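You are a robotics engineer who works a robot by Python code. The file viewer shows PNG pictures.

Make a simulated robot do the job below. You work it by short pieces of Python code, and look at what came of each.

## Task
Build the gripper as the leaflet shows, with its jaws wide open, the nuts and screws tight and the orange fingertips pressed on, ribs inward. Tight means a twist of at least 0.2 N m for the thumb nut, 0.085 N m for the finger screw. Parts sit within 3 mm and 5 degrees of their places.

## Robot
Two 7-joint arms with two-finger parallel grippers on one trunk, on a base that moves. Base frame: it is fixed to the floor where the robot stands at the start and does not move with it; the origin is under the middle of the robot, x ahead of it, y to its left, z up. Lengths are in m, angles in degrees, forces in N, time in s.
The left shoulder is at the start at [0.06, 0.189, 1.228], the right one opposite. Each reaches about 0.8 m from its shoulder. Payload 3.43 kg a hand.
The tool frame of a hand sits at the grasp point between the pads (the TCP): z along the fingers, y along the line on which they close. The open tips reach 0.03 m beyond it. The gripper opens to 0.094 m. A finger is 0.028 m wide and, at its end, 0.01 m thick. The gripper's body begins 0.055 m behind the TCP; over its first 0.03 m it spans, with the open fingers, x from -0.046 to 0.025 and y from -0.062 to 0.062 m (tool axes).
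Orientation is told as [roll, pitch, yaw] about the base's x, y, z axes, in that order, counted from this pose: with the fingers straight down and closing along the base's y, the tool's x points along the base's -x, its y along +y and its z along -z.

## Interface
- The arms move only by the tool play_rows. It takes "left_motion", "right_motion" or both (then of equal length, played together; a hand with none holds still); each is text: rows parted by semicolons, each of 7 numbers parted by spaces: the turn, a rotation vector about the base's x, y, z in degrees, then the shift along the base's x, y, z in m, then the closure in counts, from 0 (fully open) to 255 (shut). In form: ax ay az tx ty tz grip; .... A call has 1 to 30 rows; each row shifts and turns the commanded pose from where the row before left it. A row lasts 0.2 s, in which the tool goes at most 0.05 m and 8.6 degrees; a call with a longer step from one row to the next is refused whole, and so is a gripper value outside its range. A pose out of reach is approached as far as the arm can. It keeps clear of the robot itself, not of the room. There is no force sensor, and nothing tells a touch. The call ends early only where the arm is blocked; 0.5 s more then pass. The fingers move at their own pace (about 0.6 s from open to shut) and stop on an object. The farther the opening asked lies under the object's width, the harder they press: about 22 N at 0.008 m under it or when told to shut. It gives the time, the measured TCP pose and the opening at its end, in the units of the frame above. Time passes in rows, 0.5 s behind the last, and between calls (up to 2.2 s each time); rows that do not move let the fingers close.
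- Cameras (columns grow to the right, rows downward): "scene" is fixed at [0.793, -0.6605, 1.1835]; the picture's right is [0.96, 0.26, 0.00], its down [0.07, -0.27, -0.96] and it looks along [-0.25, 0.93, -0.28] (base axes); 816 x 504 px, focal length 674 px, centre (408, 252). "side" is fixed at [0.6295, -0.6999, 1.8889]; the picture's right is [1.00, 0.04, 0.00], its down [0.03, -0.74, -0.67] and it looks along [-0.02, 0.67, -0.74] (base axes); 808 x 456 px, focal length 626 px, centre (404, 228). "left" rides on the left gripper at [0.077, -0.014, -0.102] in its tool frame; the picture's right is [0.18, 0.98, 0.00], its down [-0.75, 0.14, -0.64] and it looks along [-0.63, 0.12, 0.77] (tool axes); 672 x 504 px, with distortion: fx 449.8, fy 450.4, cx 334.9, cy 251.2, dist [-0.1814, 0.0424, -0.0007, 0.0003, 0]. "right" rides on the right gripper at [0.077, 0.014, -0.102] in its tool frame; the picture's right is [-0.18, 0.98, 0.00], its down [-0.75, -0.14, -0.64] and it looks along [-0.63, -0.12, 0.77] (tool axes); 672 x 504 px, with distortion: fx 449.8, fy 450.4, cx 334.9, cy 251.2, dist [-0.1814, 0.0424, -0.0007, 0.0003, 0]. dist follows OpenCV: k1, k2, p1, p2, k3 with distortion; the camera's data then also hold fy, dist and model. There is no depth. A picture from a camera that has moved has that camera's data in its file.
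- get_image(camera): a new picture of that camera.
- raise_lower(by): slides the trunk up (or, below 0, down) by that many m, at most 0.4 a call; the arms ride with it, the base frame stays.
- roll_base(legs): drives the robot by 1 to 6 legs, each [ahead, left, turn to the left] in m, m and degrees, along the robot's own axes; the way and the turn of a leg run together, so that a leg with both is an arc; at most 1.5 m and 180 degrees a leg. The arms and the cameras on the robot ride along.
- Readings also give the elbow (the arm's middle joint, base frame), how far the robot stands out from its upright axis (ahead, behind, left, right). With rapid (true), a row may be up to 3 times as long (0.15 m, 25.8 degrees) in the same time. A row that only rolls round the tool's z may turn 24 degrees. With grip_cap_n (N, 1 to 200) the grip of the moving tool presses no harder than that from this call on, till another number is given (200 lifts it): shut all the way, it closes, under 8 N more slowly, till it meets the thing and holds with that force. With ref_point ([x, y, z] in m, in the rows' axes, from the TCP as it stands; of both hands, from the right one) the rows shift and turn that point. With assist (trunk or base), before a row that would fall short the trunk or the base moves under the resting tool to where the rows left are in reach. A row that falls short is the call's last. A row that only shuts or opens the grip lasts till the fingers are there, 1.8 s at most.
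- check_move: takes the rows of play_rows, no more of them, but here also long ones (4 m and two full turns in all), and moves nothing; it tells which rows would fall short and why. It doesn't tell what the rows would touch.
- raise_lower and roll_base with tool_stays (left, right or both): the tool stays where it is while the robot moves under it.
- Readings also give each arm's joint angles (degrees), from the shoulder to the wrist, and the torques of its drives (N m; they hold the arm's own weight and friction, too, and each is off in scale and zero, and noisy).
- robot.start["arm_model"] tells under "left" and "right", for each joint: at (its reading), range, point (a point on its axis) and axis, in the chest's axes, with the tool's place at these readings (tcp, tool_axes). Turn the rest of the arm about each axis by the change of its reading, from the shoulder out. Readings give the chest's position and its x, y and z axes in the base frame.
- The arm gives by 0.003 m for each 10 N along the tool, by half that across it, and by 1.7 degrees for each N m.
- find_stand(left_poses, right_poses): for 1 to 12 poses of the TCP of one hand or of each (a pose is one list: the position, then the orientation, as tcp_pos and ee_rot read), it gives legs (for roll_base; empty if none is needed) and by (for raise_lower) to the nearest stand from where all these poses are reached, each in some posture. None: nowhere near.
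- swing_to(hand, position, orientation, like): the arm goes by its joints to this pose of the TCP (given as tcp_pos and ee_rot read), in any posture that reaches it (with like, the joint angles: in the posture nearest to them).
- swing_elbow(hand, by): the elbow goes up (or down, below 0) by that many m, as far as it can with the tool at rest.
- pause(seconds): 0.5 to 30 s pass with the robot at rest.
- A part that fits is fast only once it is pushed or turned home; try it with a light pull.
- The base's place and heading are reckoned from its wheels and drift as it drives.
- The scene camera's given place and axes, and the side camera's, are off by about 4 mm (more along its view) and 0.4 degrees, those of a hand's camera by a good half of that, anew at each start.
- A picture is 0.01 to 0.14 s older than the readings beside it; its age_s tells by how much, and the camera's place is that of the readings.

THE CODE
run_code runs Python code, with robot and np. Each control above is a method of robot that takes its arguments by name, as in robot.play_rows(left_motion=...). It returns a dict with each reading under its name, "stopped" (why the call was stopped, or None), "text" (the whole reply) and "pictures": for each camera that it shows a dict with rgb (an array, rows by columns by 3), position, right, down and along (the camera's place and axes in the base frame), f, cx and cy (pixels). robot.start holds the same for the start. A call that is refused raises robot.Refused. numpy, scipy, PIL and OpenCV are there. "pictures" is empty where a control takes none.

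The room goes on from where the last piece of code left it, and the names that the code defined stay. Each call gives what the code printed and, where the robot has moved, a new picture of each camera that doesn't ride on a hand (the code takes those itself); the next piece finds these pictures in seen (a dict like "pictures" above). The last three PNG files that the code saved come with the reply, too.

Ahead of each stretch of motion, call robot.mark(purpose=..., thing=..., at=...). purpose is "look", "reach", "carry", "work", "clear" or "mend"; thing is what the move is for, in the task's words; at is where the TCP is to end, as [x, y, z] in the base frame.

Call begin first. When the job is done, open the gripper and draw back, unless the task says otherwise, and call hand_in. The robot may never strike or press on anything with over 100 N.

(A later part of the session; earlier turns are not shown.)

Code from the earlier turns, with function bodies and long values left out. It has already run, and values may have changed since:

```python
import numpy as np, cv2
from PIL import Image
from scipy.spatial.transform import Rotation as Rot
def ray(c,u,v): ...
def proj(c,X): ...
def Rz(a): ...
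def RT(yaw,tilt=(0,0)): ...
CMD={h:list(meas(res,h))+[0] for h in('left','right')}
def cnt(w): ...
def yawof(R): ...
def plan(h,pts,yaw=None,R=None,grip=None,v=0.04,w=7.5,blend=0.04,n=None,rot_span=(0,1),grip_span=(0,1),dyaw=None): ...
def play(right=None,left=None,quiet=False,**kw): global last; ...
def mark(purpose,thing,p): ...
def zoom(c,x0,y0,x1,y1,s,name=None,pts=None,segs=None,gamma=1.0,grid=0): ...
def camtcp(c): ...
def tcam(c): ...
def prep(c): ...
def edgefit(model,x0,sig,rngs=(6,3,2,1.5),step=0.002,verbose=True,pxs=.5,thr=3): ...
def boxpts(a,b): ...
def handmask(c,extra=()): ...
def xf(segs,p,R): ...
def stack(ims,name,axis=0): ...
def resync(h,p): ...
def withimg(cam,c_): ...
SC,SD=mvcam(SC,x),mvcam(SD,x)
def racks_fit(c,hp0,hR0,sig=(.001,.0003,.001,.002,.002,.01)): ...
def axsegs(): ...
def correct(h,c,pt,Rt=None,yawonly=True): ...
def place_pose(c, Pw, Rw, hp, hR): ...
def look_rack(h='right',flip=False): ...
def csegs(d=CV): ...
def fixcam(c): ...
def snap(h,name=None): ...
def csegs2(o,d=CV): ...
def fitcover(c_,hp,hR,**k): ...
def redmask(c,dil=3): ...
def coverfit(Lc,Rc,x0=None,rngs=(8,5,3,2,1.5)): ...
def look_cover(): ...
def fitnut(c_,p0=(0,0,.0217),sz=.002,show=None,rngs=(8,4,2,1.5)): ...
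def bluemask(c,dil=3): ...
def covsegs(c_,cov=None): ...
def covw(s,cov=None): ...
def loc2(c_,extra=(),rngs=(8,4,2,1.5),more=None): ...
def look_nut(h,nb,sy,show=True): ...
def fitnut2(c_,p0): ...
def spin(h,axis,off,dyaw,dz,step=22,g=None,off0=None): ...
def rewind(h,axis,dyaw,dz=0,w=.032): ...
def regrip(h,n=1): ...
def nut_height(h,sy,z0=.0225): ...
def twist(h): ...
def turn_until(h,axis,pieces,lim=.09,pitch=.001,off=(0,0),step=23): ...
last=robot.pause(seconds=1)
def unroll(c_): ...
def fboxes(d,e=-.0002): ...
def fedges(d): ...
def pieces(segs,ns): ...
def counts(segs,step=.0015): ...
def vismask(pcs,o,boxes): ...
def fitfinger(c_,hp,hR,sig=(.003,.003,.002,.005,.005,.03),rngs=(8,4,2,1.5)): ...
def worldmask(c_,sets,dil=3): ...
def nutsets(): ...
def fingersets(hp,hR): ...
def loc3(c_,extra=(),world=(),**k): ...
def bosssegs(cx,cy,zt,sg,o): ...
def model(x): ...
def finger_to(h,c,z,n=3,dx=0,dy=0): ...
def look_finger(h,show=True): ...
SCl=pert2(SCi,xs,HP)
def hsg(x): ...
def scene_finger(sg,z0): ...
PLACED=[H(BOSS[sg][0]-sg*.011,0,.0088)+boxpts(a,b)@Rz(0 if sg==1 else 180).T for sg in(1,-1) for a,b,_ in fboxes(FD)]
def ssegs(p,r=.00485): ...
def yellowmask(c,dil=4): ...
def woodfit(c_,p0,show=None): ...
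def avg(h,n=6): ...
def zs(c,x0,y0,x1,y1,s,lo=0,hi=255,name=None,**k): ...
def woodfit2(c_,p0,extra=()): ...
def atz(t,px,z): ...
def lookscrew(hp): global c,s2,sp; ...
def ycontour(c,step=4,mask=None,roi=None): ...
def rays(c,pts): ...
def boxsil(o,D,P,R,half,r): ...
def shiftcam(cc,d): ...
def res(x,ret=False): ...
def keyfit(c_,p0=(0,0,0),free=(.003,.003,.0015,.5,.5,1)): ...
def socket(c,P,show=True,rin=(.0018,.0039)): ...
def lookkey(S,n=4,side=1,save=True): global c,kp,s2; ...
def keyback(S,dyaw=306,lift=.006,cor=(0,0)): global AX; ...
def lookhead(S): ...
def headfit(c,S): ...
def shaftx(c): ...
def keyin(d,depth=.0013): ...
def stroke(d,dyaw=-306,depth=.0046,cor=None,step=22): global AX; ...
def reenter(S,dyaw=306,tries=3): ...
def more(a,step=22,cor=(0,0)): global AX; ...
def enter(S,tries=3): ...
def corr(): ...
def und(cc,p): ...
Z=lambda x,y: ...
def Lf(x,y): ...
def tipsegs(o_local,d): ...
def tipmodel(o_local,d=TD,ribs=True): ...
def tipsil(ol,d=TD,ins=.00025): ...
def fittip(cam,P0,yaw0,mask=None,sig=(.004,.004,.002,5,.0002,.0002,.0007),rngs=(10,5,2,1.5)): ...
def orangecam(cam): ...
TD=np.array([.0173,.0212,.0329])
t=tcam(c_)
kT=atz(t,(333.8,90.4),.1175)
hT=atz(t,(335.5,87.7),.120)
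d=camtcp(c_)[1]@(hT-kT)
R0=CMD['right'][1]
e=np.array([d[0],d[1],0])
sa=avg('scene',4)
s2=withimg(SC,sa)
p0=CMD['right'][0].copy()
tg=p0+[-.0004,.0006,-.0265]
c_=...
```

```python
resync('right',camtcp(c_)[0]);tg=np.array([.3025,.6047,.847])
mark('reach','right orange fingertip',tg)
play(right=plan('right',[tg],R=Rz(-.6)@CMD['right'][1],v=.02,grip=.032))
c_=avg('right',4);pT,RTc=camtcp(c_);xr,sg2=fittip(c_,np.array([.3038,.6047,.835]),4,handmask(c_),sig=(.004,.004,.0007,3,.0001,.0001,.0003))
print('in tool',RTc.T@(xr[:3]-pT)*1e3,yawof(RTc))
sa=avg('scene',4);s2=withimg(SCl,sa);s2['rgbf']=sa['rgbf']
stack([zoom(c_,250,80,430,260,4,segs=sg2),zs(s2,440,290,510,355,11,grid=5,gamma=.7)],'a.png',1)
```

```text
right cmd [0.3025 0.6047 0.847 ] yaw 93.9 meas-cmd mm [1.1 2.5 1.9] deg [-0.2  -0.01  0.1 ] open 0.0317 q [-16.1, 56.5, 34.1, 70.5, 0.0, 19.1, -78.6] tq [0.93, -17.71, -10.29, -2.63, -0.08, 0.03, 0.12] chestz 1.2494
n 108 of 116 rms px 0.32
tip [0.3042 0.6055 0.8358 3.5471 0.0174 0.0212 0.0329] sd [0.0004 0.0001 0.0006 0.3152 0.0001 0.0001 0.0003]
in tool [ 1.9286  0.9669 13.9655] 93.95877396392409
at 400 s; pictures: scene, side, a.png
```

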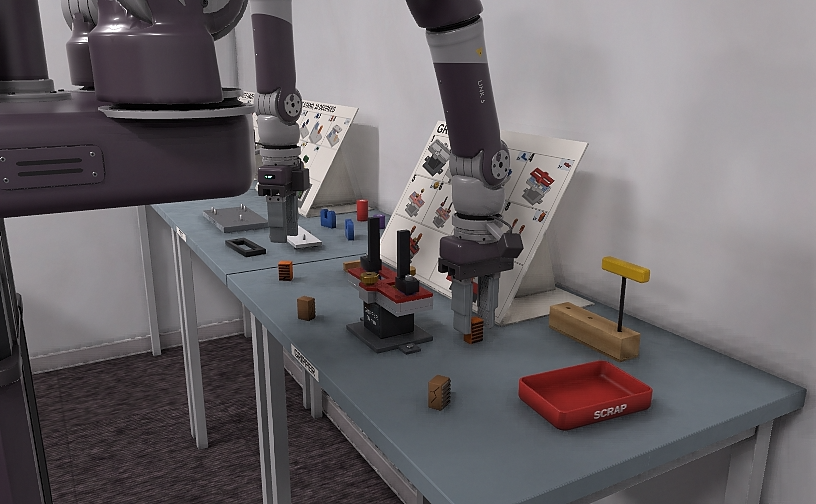

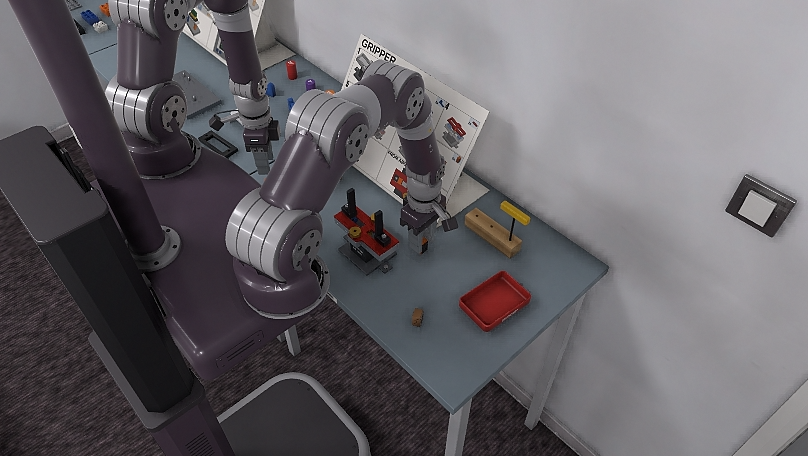

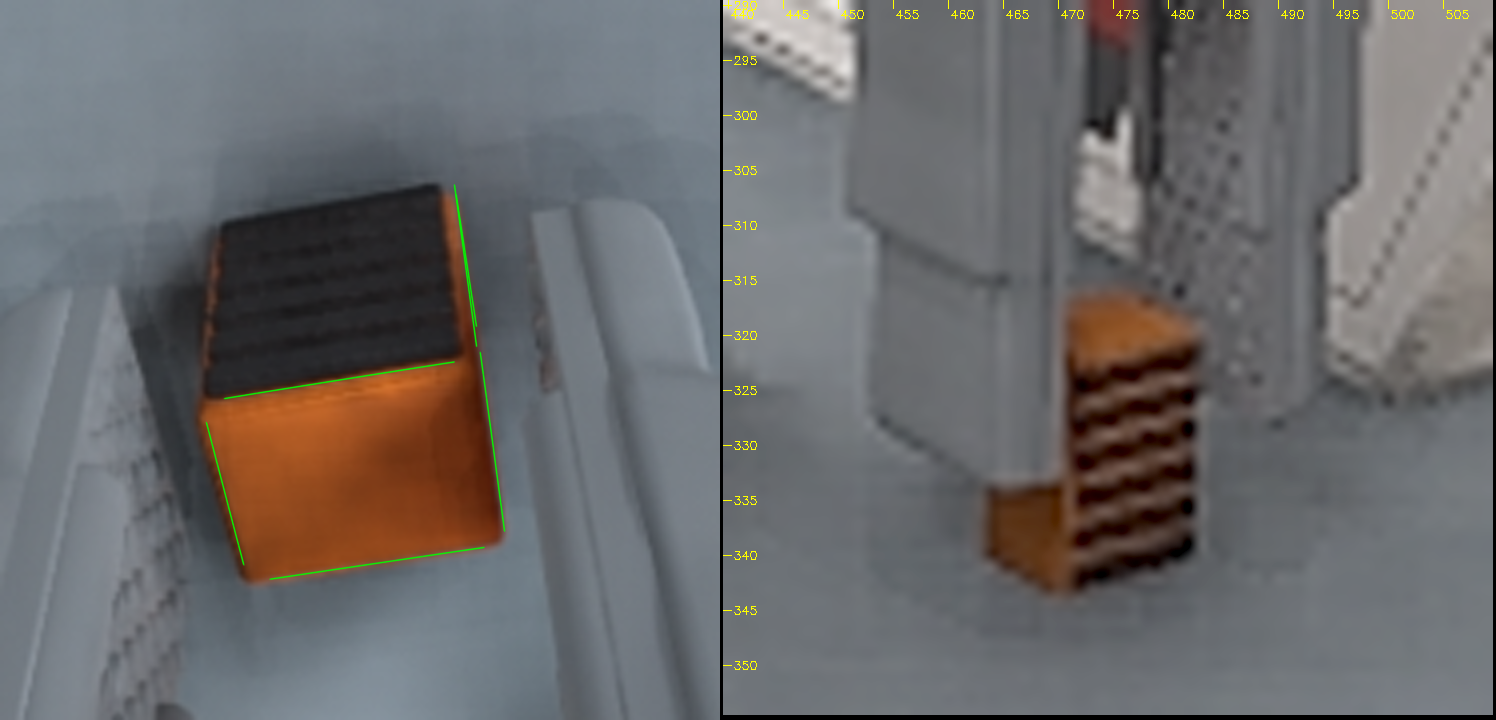

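```python
p0=CMD['right'][0].copy()+[.0002,-.001,-.0015];R0=Rz(-.3)@CMD['right'][1]
play(right=[(p0,R0,CMD['right'][2]),(p0,R0,255)],grip_cap_n=12)
cg=avg('right',4);print(camtcp(cg)[0])
if .018<last['right_opening']<.025:
    hov=np.array([.2697,.511,.966+.047+.012])
    mark('carry','right orange fingertip',hov)
    play(right=plan('right',[p0+[0,0,.07],[.292,.575,1.03],hov+[0,.006,.008],hov],dyaw=-90-yawof(R0),R=RT(-90),w=16,v=.03,blend=.04,rot_span=(.2,1)),rapid=True)
c_=avg('right',6);Image.fromarray(c_['rgb']).save('b.png')
sa=avg('scene',6);s2=withimg(SCl,sa);s2['rgbf']=sa['rgbf']
stack([zs(cg,270,100,400,240,5,grid=10),zs(c_,270,80,400,240,5,grid=10),zs(s2,375,175,435,250,11,grid=5,gamma=.7)],'a.png',1)
```

```text
right cmd [0.3027 0.6037 0.8455] yaw 93.6 meas-cmd mm [-0.9  1.2  3.5] deg [-0.16 -0.61  0.4 ] open 0.0218 q [-16.4, 56.5, 34.3, 70.6, -0.9, 18.7, -77.5] tq [0.51, -17.91, -10.1, -2.4, -0.05, -0.01, 0.08] chestz 1.2494
[0.3019 0.6046 0.8478]
right cmd [0.2697 0.511  1.025 ] yaw -90.0 meas-cmd mm [-0.5  0.9  0.5] deg [0.1 0.  0.3] open 0.0218 q [-25.9, 16.7, 37.2, 103.1, -0.3, 22.9, 115.1] tq [-0.09, -13.06, -10.13, -2.69, -0.11, -0.07, 0.13] chestz 1.2494
at 406 s; pictures: scene, side, b.png, a.png
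```

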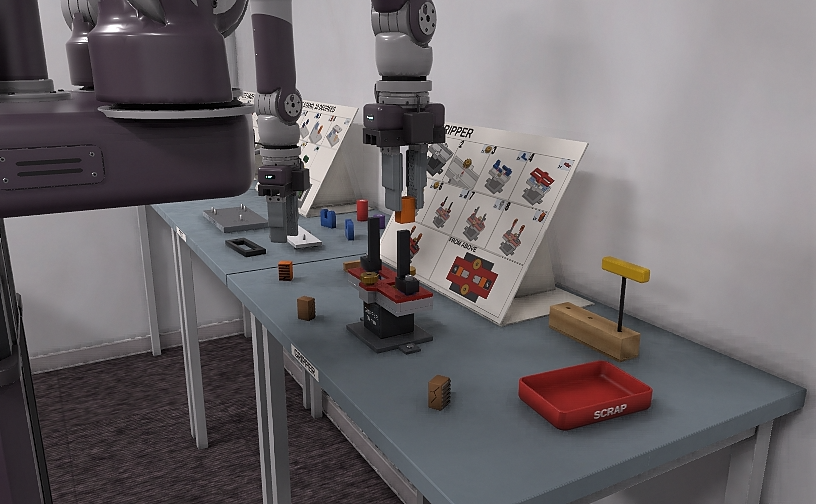

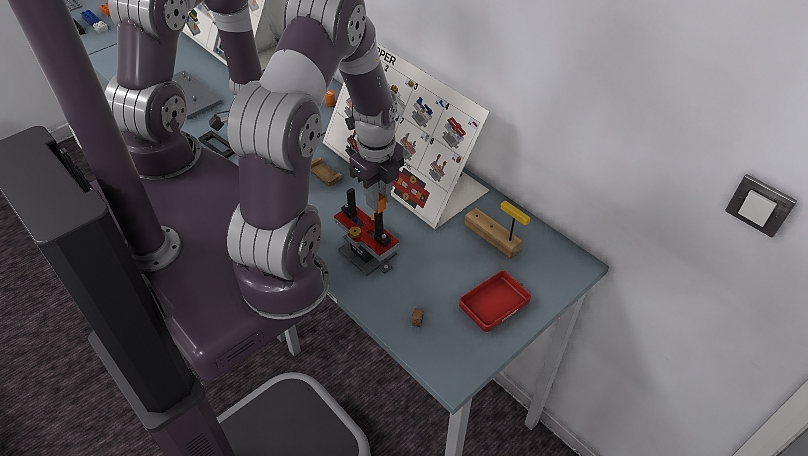

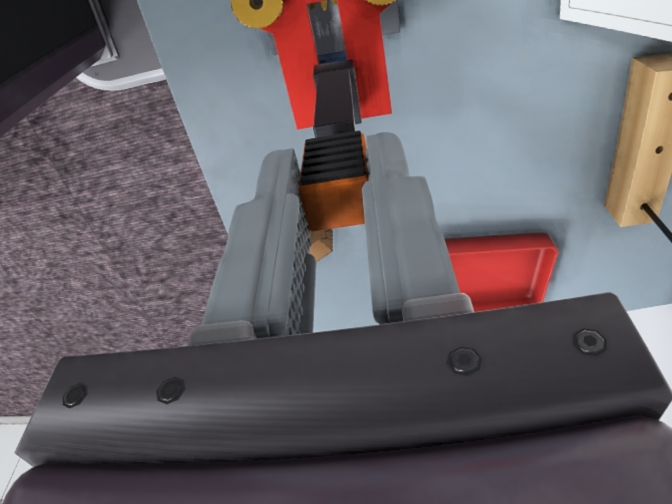

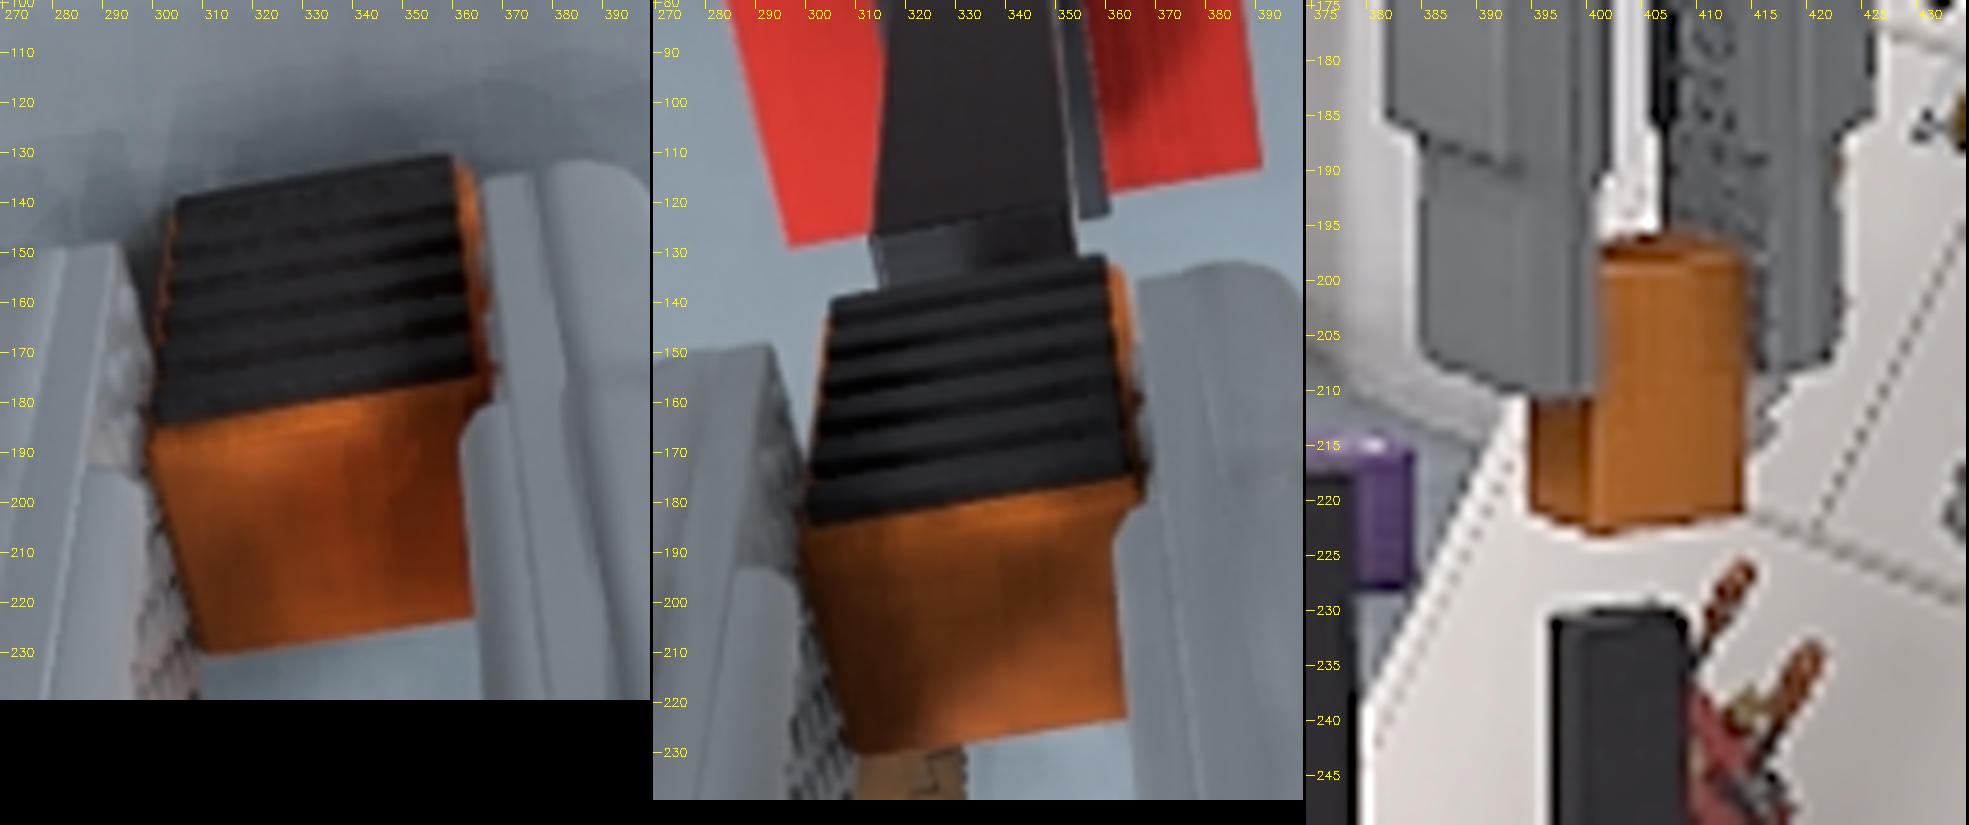

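```python
tipset=[boxpts((-.009,-.011,.012),(.013,.011,.047))]
c=loc3(c_,extra=tipset,world=PLACED);c['rgbf']=c_['rgbf']
def tipedges(names):
    a=np.array((-TD[0]/2,-TD[1]/2,-TD[2]));b=np.array((TD[0]/2,TD[1]/2,0));out=[]
    for nm in names:   # e.g. '-.+' : x low, y free, z high ; optional range
        rng=(.12,.88)
        if isinstance(nm,tuple): nm,rng=nm
        p=np.zeros((2,3))
        for k,ch in enumerate(nm): p[:,k]={'-':a[k]+.00025,'+':b[k]-.00025}[ch] if ch!='.' else a[k]+(b[k]-a[k])*np.array(rng)
        out.append(p)
    return out
def postedges(names,hw=(.0040,.0072),L=.063):
    a=np.array((-hw[0],-hw[1],-L));b=np.array((hw[0],hw[1],0));out=[]
    for nm in names:
        rng=(.15,.85)
        if isinstance(nm,tuple): nm,rng=nm
        p=np.zeros((2,3))
        for k,ch in enumerate(nm): p[:,k]={'-':a[k]+.0002,'+':b[k]-.0002}[ch] if ch!='.' else a[k]+(b[k]-a[k])*np.array(rng)
        out.append(p)
    return out
oc,os_=orangecam(c),orangecam(s2);prep(c);prep(s2)
rv=lambda x:Rot.from_rotvec(x,degrees=True).as_matrix()
# tip frame: +x ribs = -u, +y = -v
HN=['-.+',('.++',(.1,.9)),('+-.',(.05,.45))]
SN=[('++.',(.03,.35)),('--.',(.03,.4)),'.+-','-.-']
P0=c['vp']+c['vR']@[.0018,0,.0130];R0t=Rz(180)
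mt=lambda x:[(oc,xf(tipedges(HN),x[:3],rv(x[3:6])@R0t),None),(os_,xf(tipedges(SN),x[:3],rv(x[3:6])@R0t),None)]
xt=edgefit(mt,np.r_[P0,0,0,0],[.002,.002,.002,.5,.7,.7],rngs=(5,3,1.5),step=.001);print('tip',xt,edgefit.sd)
PH=[('--.',(.3,.95)),('-+.',(.3,.95)),'-.+'];PS=[('--.',(.45,.95)),('++.',(.88,.97)),'-.+']
mp=lambda x:[(c,xf(postedges(PH,x[6:8]),x[:3],rv(x[3:6])),None),(s2,xf(postedges(PS,x[6:8]),x[:3],rv(x[3:6])),None)]
xp=edgefit(mp,[.2695,.511,.9655,0,0,0,.004,.0072],[.002,.002,.002,1,1,1,.0001,.0002],rngs=(4,2,1.5),step=.001,thr=1.5);print('post',xp,edgefit.sd)
sh=mt(xt)[0][1]+mp(xp)[0][1];ss=mt(xt)[1][1]+mp(xp)[1][1]
stack([zs(c,270,60,400,240,5,0,160,segs=sh,gamma=.7),zs(s2,380,190,430,265,12,segs=ss,gamma=.7)],'a.png',1)
print('tip in tool',c['vR'].T@(xt[:3]-c['vp'])*1e3)
cav=xt[:3]+rv(xt[3:6])@R0t@[-.0015,0,-TD[2]];print('mouth',cav,'post-mouth',(xp[:3]-cav)*1e3)
```

```text
n 81 of 300 rms px 0.21
loc shift mm [ 0.25 -0.92  0.73] deg [ 0.   -0.02 -0.  ] sd [0.7  0.57 0.68] | tcp [0.2708 0.5114 1.0274] vis-cmd [1.09 0.38 2.43] rot [ 0.09 -0.19  0.25]
n 93 of 93 rms px 0.17
tip [ 0.2729  0.5106  1.0113  0.1975 -0.1187  0.0272] [0.0002 0.0001 0.0002 0.3161 0.6499 0.5358]
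n 135 of 136 rms px 0.24
post [ 0.2693  0.511   0.9654 -0.2588  0.7293 -0.5111  0.004   0.0079] [0.0003 0.0001 0.0004 0.2908 0.8678 0.9711 0.0001 0.0001]
tip in tool [-2.0265 -0.7879 16.1265]
mouth [0.2744 0.5107 0.9784] post-mouth [ -5.15     0.2885 -12.9713]
at 406 s; pictures: a.png
```

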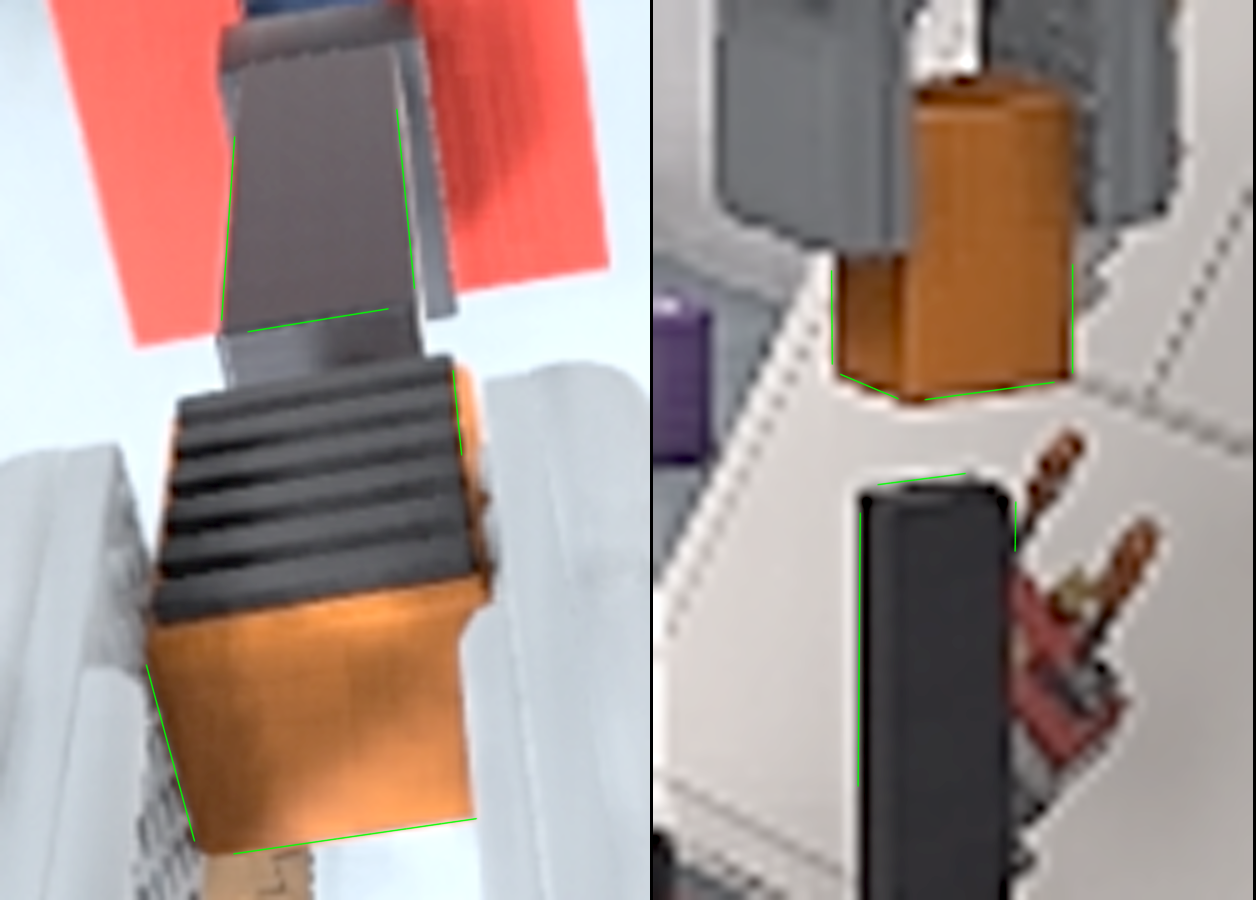

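```python
t=tcam(c)
for zt in(.013,.015,.017):
    zb=zt+TD[2];far=atz(t,(335,227.0),zt+.0003);rib=atz(t,(333,134.8),zb-.001);ribtop=atz(t,(333,180.0),zt+.001);l=atz(t,(304.5,210),zt+.0003);r=atz(t,(365,134),zb-.0005);r2=atz(t,(368.7,177),zt+.001)
    print('ztop',zt,'back',far[0].round(4),'rib',rib[0].round(4),'ribroot',ribtop[0].round(4),'left',l[1].round(4),'right',r[1].round(4),r2[1].round(4),'w',(r2[1]-l[1]).round(4))
for zp in(.060,.061,.062,.063):
    a=atz(t,(312.7,126.7),zp);b=atz(t,(353.7,120.3),zp);print('post',zp,a.round(4),b.round(4),'w',(b[1]-a[1]).round(4),'yc',((a[1]+b[1])/2).round(4))
im=s2['rgbf'].mean(2)
print('tip row',im[217:220,391:419].mean(0).round());print('post row',im[232:235,391:419].mean(0).round())
print('col403',im[218:236,402:406].mean(1).round())
```

```text
ztop 0.013 back -0.0079 rib 0.0088 ribroot 0.0087 left -0.0102 right 0.0114 0.0109 w 0.0211
ztop 0.015 back -0.0094 rib 0.0079 ribroot 0.0076 left -0.0106 right 0.0113 0.0109 w 0.0215
ztop 0.017 back -0.0109 rib 0.0069 ribroot 0.0064 left -0.011 right 0.0113 0.0108 w 0.0219
post 0.06 [ 0.0066 -0.0081  0.06  ] [0.0063 0.0078 0.06  ] w 0.0159 yc -0.0002
post 0.061 [ 0.0062 -0.0083  0.061 ] [0.0059 0.0077 0.061 ] w 0.016 yc -0.0003
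post 0.062 [ 0.0057 -0.0084  0.062 ] [0.0054 0.0077 0.062 ] w 0.0161 yc -0.0004
post 0.063 [ 0.0053 -0.0085  0.063 ] [0.005  0.0076 0.063 ] w 0.0162 yc -0.0004
tip row [215. 185. 189. 212.  48.  59.  55.  55.  54.  47.  85.  76.  75.  73.  73.  72.  71.  70.  69.  68.  64.  64.  62.  44. 196. 167. 164. 164.]
post row [194. 192. 191. 191. 196. 208.  13.  33.  34.  23.  23.  24.  24.  24.  25.  25.  25.  23.  15.  88.  38. 142. 169. 162. 157. 156. 158. 164.]
col403 [ 74.  75.  74.  74.  66. 106. 200. 180. 178. 179. 184. 191.  36.  35.  22.  26.  26.  26.]
at 406 s; pictures: none, as the robot has not moved
```

```python
TD=np.array([.0175,.022,.034])
p0=CMD['right'][0].copy();R0=Rz(-.4)@CMD['right'][1]
play(right=plan('right',[p0+[-.0045,-.0002,-.005],p0+[-.0053,-.00025,-.0095]],R=R0,n=4))
def looktipR():
    global c,s2,xp
    c_=avg('right',4);c=loc3(c_,extra=tipset,world=PLACED);c['rgbf']=c_['rgbf']
    sa=avg('scene',4);s2=withimg(SCl,sa);s2['rgbf']=sa['rgbf'];prep(c)
    PH=[('--.',(.1,.6)),('-+.',(.1,.6))]
    mp=lambda x:[(c,xf(postedges(PH,(.004,.0081)),x[:3],rv(x[3:6])),handmask(c,tipset))]
    xq=edgefit(mp,xp[:6],[.0001,.002,.0001,.1,.1,.1],rngs=(4,2,1.5),step=.001,thr=1.5)
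    mouth=c['vp']+c['vR']@[-.0043,-.0001,.0507];print('post',xq[:3],'mouth',mouth,'post-mouth',((xq[:3]-mouth)*1e3).round(2))
    im=s2['rgbf'].mean(2);y=int(proj(s2,mouth[None])[0][1])-4
    print('tip row',im[y-1:y+2,391:419].mean(0).round());print('post row',im[240:243,391:419].mean(0).round())
    stack([zs(c,270,60,400,240,4,0,160,gamma=.7,grid=10),zs(s2,380,195,430,265,10,gamma=.7,grid=5)],'a.png',1)
    return xq[:3]-mouth
d=looktipR()
```

```text
right cmd [0.2644 0.5108 1.0155] yaw -90.4 meas-cmd mm [1.2 0.6 1.2] deg [0.2 0.2 0.3] open 0.0218 q [-26.6, 18.0, 37.8, 102.3, 0.3, 21.4, 115.7] tq [0.34, -13.49, -10.02, -2.39, 0.02, -0.09, 0.05] chestz 1.2494
n 76 of 300 rms px 0.23
loc shift mm [-0.22 -0.88  1.49] deg [-0.01 -0.03  0.01] sd [0.55 0.54 0.69] | tcp [0.2663 0.5111 1.018 ] vis-cmd [1.95 0.31 2.52] rot [0.21 0.14 0.13]
n 49 of 62 rms px 0.45
post [0.2693 0.5115 0.9654] mouth [0.2705 0.5111 0.9673] post-mouth [-1.24  0.35 -1.87]
tip row [204. 224.  50.  63.  59.  58.  57.  47.  83.  74.  75.  73.  72.  71.  71.  69.  69.  67.  66.  65.  64.  46. 196. 159. 170. 168. 162. 149.]
post row [192. 189. 188. 187. 193. 206.  14.  33.  32.  24.  26.  25.  25.  25.  25.  25.  25.  25.  20.  56.  52.  55.  28.  41.  60.  81.  23.  91.]
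at 408 s; pictures: scene, side, a.png
```

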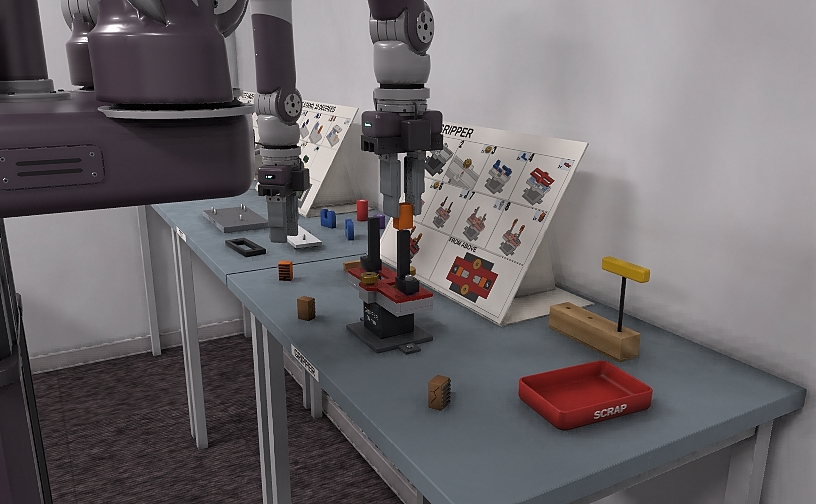

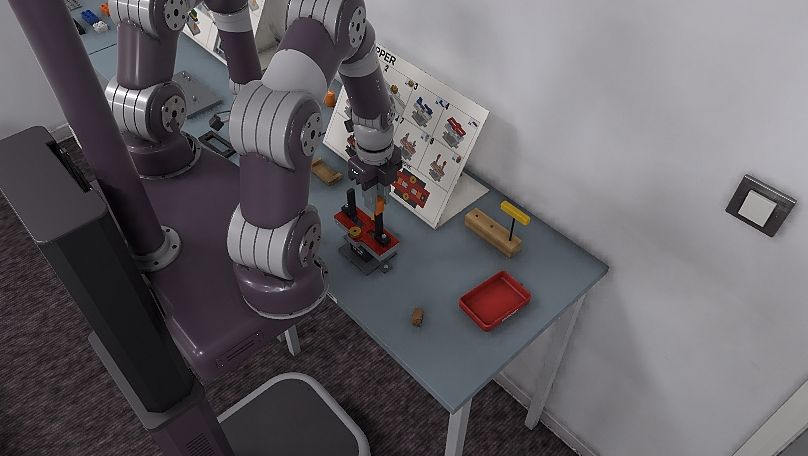

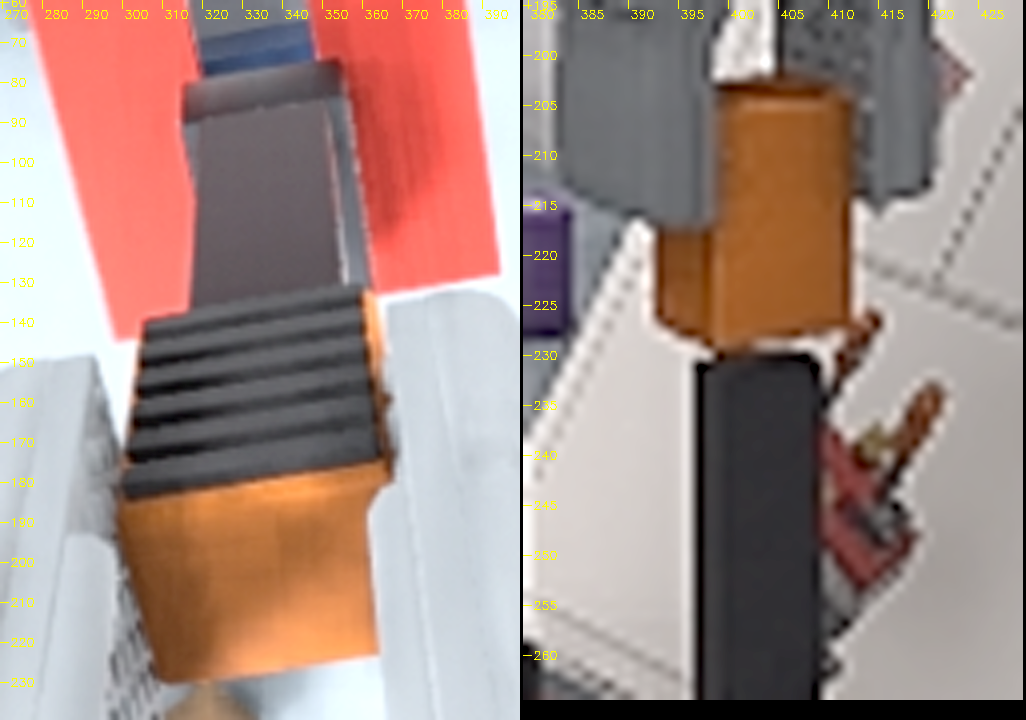

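```python
p0=CMD['right'][0].copy();R0=CMD['right'][1];e=np.array([-.0008,.0003,0])
mark('work','right orange fingertip',p0+e-[0,0,.031])
play(right=[(p0+e+[0,0,-.001],R0,255),(p0+e+[0,0,-.003],R0,255),(p0+e+[0,0,-.0058],R0,255)])
d=looktipR()
```

```text
right cmd [0.2636 0.5111 1.0097] yaw -90.4 meas-cmd mm [1.3 1.6 2.6] deg [0.3 0.1 0.3] open 0.0218 q [-26.7, 18.9, 37.9, 101.6, 0.0, 21.2, 116.1] tq [0.47, -10.19, -8.36, -2.3, 0.05, -0.18, 0.07] chestz 1.2497
n 76 of 300 rms px 0.22
loc shift mm [-0.63 -0.5   2.25] deg [ 0.01 -0.02 -0.03] sd [0.54 0.52 0.68] | tcp [0.2651 0.5123 1.0144] vis-cmd [1.46 1.28 4.75] rot [ 0.22 -0.06  0.22]
n 43 of 62 rms px 0.41
post [0.2693 0.5115 0.9654] mouth [0.2694 0.5124 0.9638] post-mouth [-0.15 -0.93  1.69]
tip row [198. 216. 126.  52.  59.  58.  59.  50.  95.  71.  75.  73.  72.  72.  71.  70.  69.  67.  67.  66.  65.  61.  81.  56.  70. 176. 160. 158.]
post row [192. 191. 189. 188. 194. 205.  13.  32.  29.  23.  25.  25.  24.  24.  25.  25.  25.  20.  35.  53.  52.  55.  29.  41.  60.  81.  23.  91.]
at 408 s; pictures: scene, side, a.png
```

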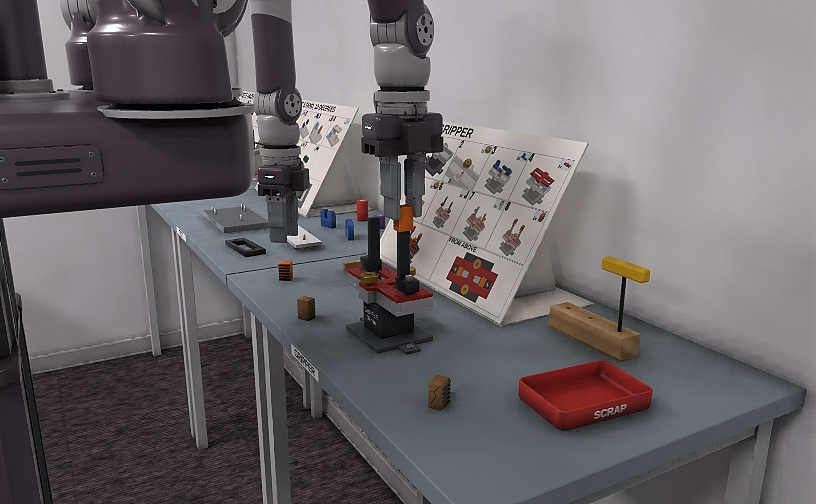

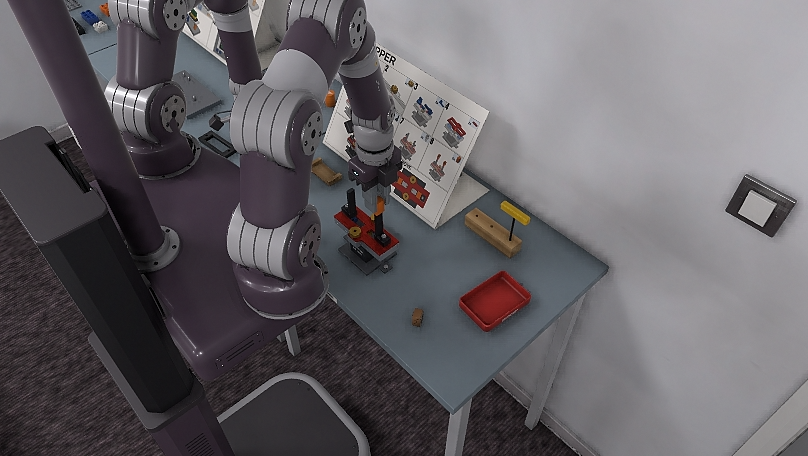

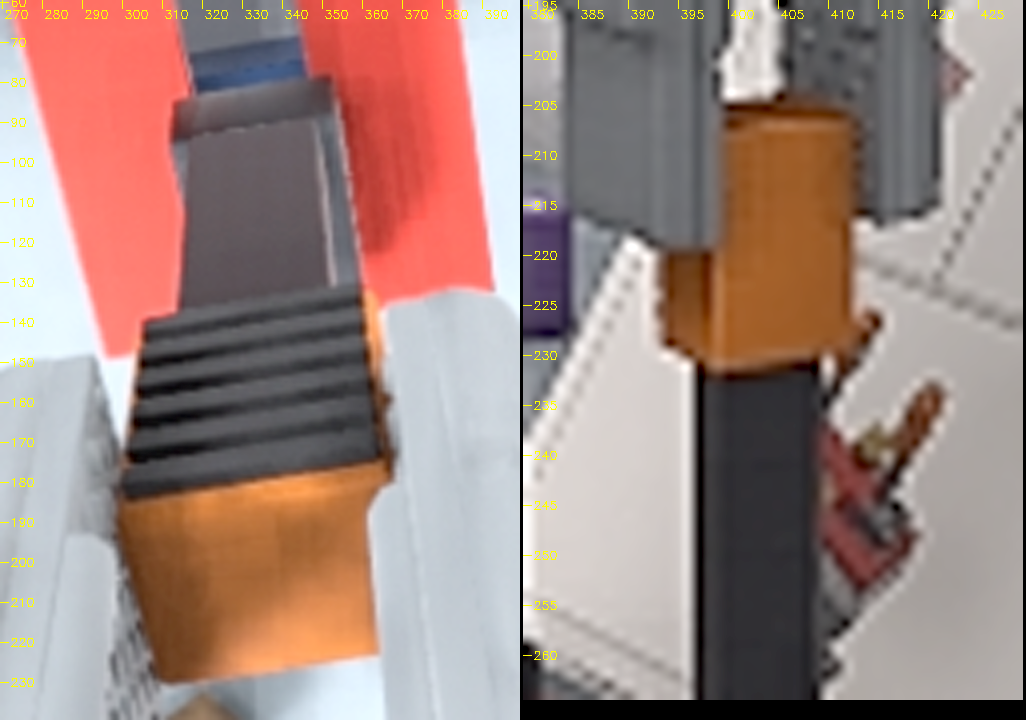

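```python
p0=CMD['right'][0].copy();e=np.array([0,-.001,0])
play(right=[(p0+[0,0,.0017],R0,255),(p0+e+[0,0,.0017],R0,255),(p0+e+[0,0,.001],R0,255),(p0+e+[0,0,0],R0,255)])
d=looktipR()
```

```text
right cmd [0.2636 0.5101 1.0097] yaw -90.4 meas-cmd mm [0.5 1.7 4.1] deg [0.3 0.1 0.3] open 0.0218 q [-26.8, 18.8, 38.0, 101.8, 0.0, 21.1, 116.2] tq [0.33, -10.09, -7.85, -1.75, 0.07, -0.12, 0.06] chestz 1.2496
n 75 of 300 rms px 0.23
loc shift mm [-0.29 -1.07  1.28] deg [ 0.   -0.01 -0.02] sd [0.54 0.52 0.68] | tcp [0.2647 0.5116 1.0144] vis-cmd [1.07 1.57 4.71] rot [ 0.24 -0.08  0.24]
n 42 of 62 rms px 0.45
post [0.2693 0.5111 0.9654] mouth [0.269  0.5117 0.9637] post-mouth [ 0.23 -0.57  1.72]
tip row [202. 207.  45.  56.  54.  56.  46.  78.  77.  75.  76.  74.  72.  72.  71.  70.  68.  67.  64.  65.  62.  70.  89.  55.  70. 177. 160. 158.]
post row [192. 190. 188. 188. 217.  82.  17.  34.  25.  24.  25.  25.  25.  25.  25.  25.  24.  17.  65.  49.  53.  57.  29.  41.  60.  81.  23.  91.]
at 409 s; pictures: scene, side, a.png
```

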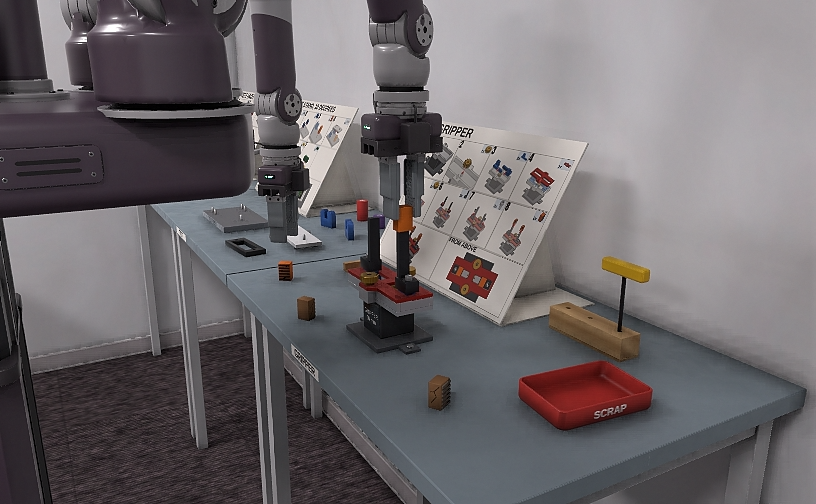

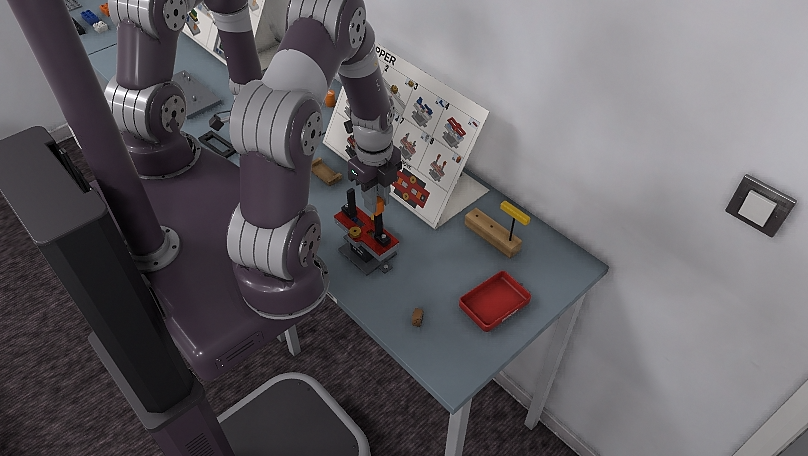

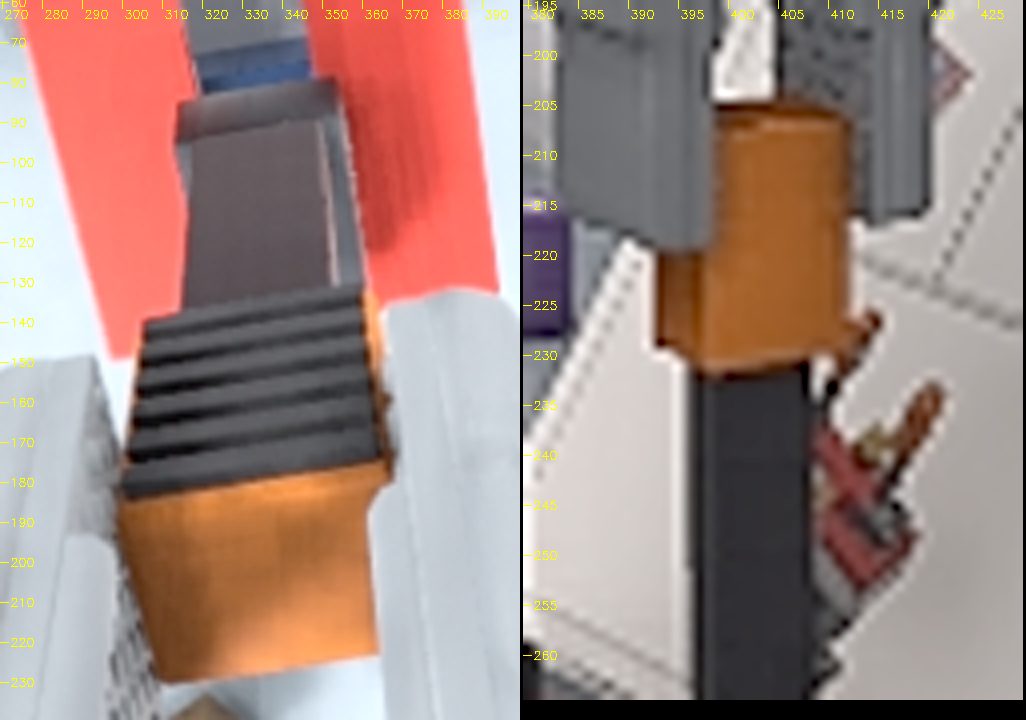

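```python
def atx(t,px,x):
    o,d=ray(t,*px);return o+(x-o[0])/d[0]*d
t=tcam(c);im=c['rgbf']
def edgex(y,x0,x1,ch=None):
    pr=im[y-1:y+2,x0:x1].mean(0);g=np.linalg.norm(np.gradient(pr,axis=0),axis=1);k=g.argmax();w=g[max(k-1,0):k+2];return x0+(np.arange(max(k-1,0),max(k-1,0)+len(w))*w).sum()/w.sum()
for y in(105,115,125,130):
    l=edgex(y+4,311,320);print(y,l,atx(t,(l,y+4),-.0003).round(4))
for y in (142,150,158,166,174):
    print('rib',y,[round(v,1) for v in(edgex(y,357,367),)],atx(t,(edgex(y,357,367),y),.0072).round(4))
stack([zs(c,295,100,375,190,10,0,110,gamma=.8,grid=5),zs(s2,388,215,418,245,26,0,200,gamma=.7,grid=5)],'a.png',1)
```

```text
105 315.96721744814755 [-0.0003 -0.0096  0.0952]
115 315.8255269329402 [-0.0003 -0.0092  0.0836]
125 314.9381741925284 [-0.0003 -0.0092  0.0732]
130 314.7725139015312 [-0.0003 -0.0091  0.0683]
rib 142 [np.float64(361.2)] [0.0072 0.0098 0.0389]
rib 150 [np.float64(362.2)] [0.0072 0.0098 0.0329]
rib 158 [np.float64(365.6)] [0.0072 0.0106 0.0271]
rib 166 [np.float64(365.6)] [0.0072 0.0103 0.0219]
rib 174 [np.float64(363.9)] [0.0072 0.0096 0.0172]
at 409 s; pictures: a.png
```

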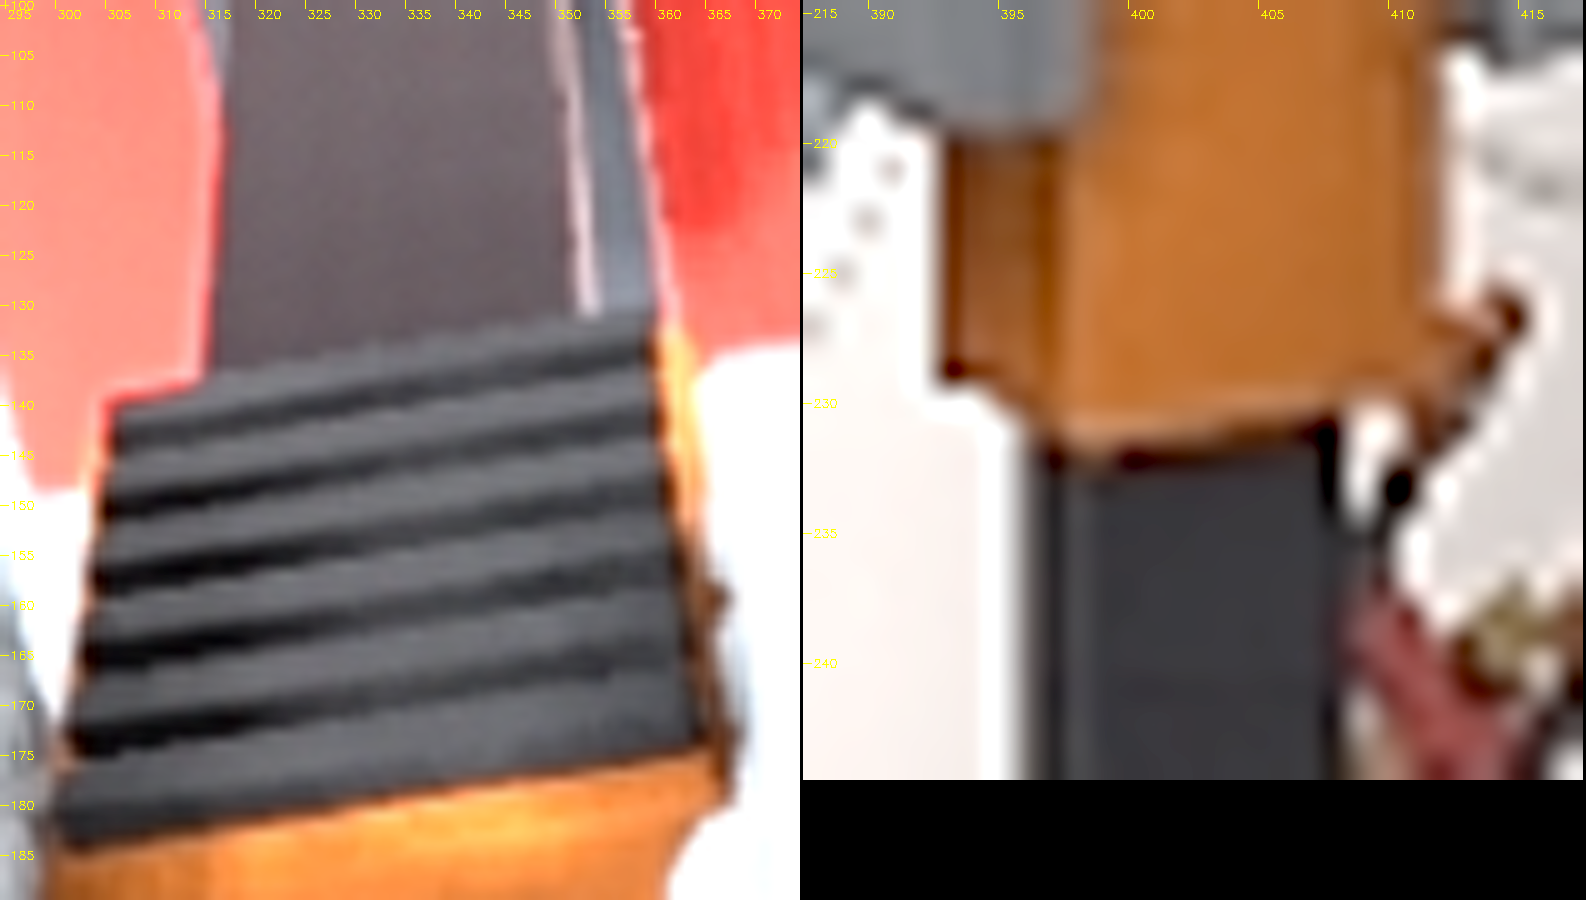

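```python
p0=CMD['right'][0].copy();e=np.array([-.0001,-.0008,0])
play(right=[(p0+[0,0,.0033],R0,255),(p0+e+[0,0,.0033],R0,255),(p0+e+[0,0,.002],R0,255),(p0+e+[0,0,0],R0,255)])
d=looktipR()
```

```text
right cmd [0.2635 0.5092 1.0097] yaw -90.4 meas-cmd mm [1.  0.8 4. ] deg [0.2 0.2 0.3] open 0.0218 q [-26.9, 18.5, 38.1, 102.2, 0.3, 20.9, 116.0] tq [0.54, -11.21, -8.84, -2.39, -0.06, -0.28, 0.13] chestz 1.2496
n 73 of 300 rms px 0.23
loc shift mm [ 0.04 -0.84 -0.08] deg [-0.   -0.03  0.04] sd [0.55 0.52 0.69] | tcp [0.2649 0.5094 1.0149] vis-cmd [1.39 0.18 5.16] rot [0.18 0.06 0.1 ]
n 40 of 62 rms px 0.44
post [0.2693 0.5116 0.9654] mouth [0.2691 0.5095 0.9642] post-mouth [0.14 2.12 1.29]
tip row [ 94.  51.  51.  50.  50.  38.  92.  72.  72.  74.  72.  72.  71.  70.  69.  66.  65.  64.  60.  45. 147. 169. 123.  93.  87. 175. 162. 160.]
post row [191. 190. 188. 187. 189. 230.  15.  34.  35.  25.  24.  25.  25.  25.  25.  24.  24.  23.  16.  67.  51.  55.  29.  40.  60.  80.  23.  90.]
at 410 s; pictures: scene, side, a.png
```

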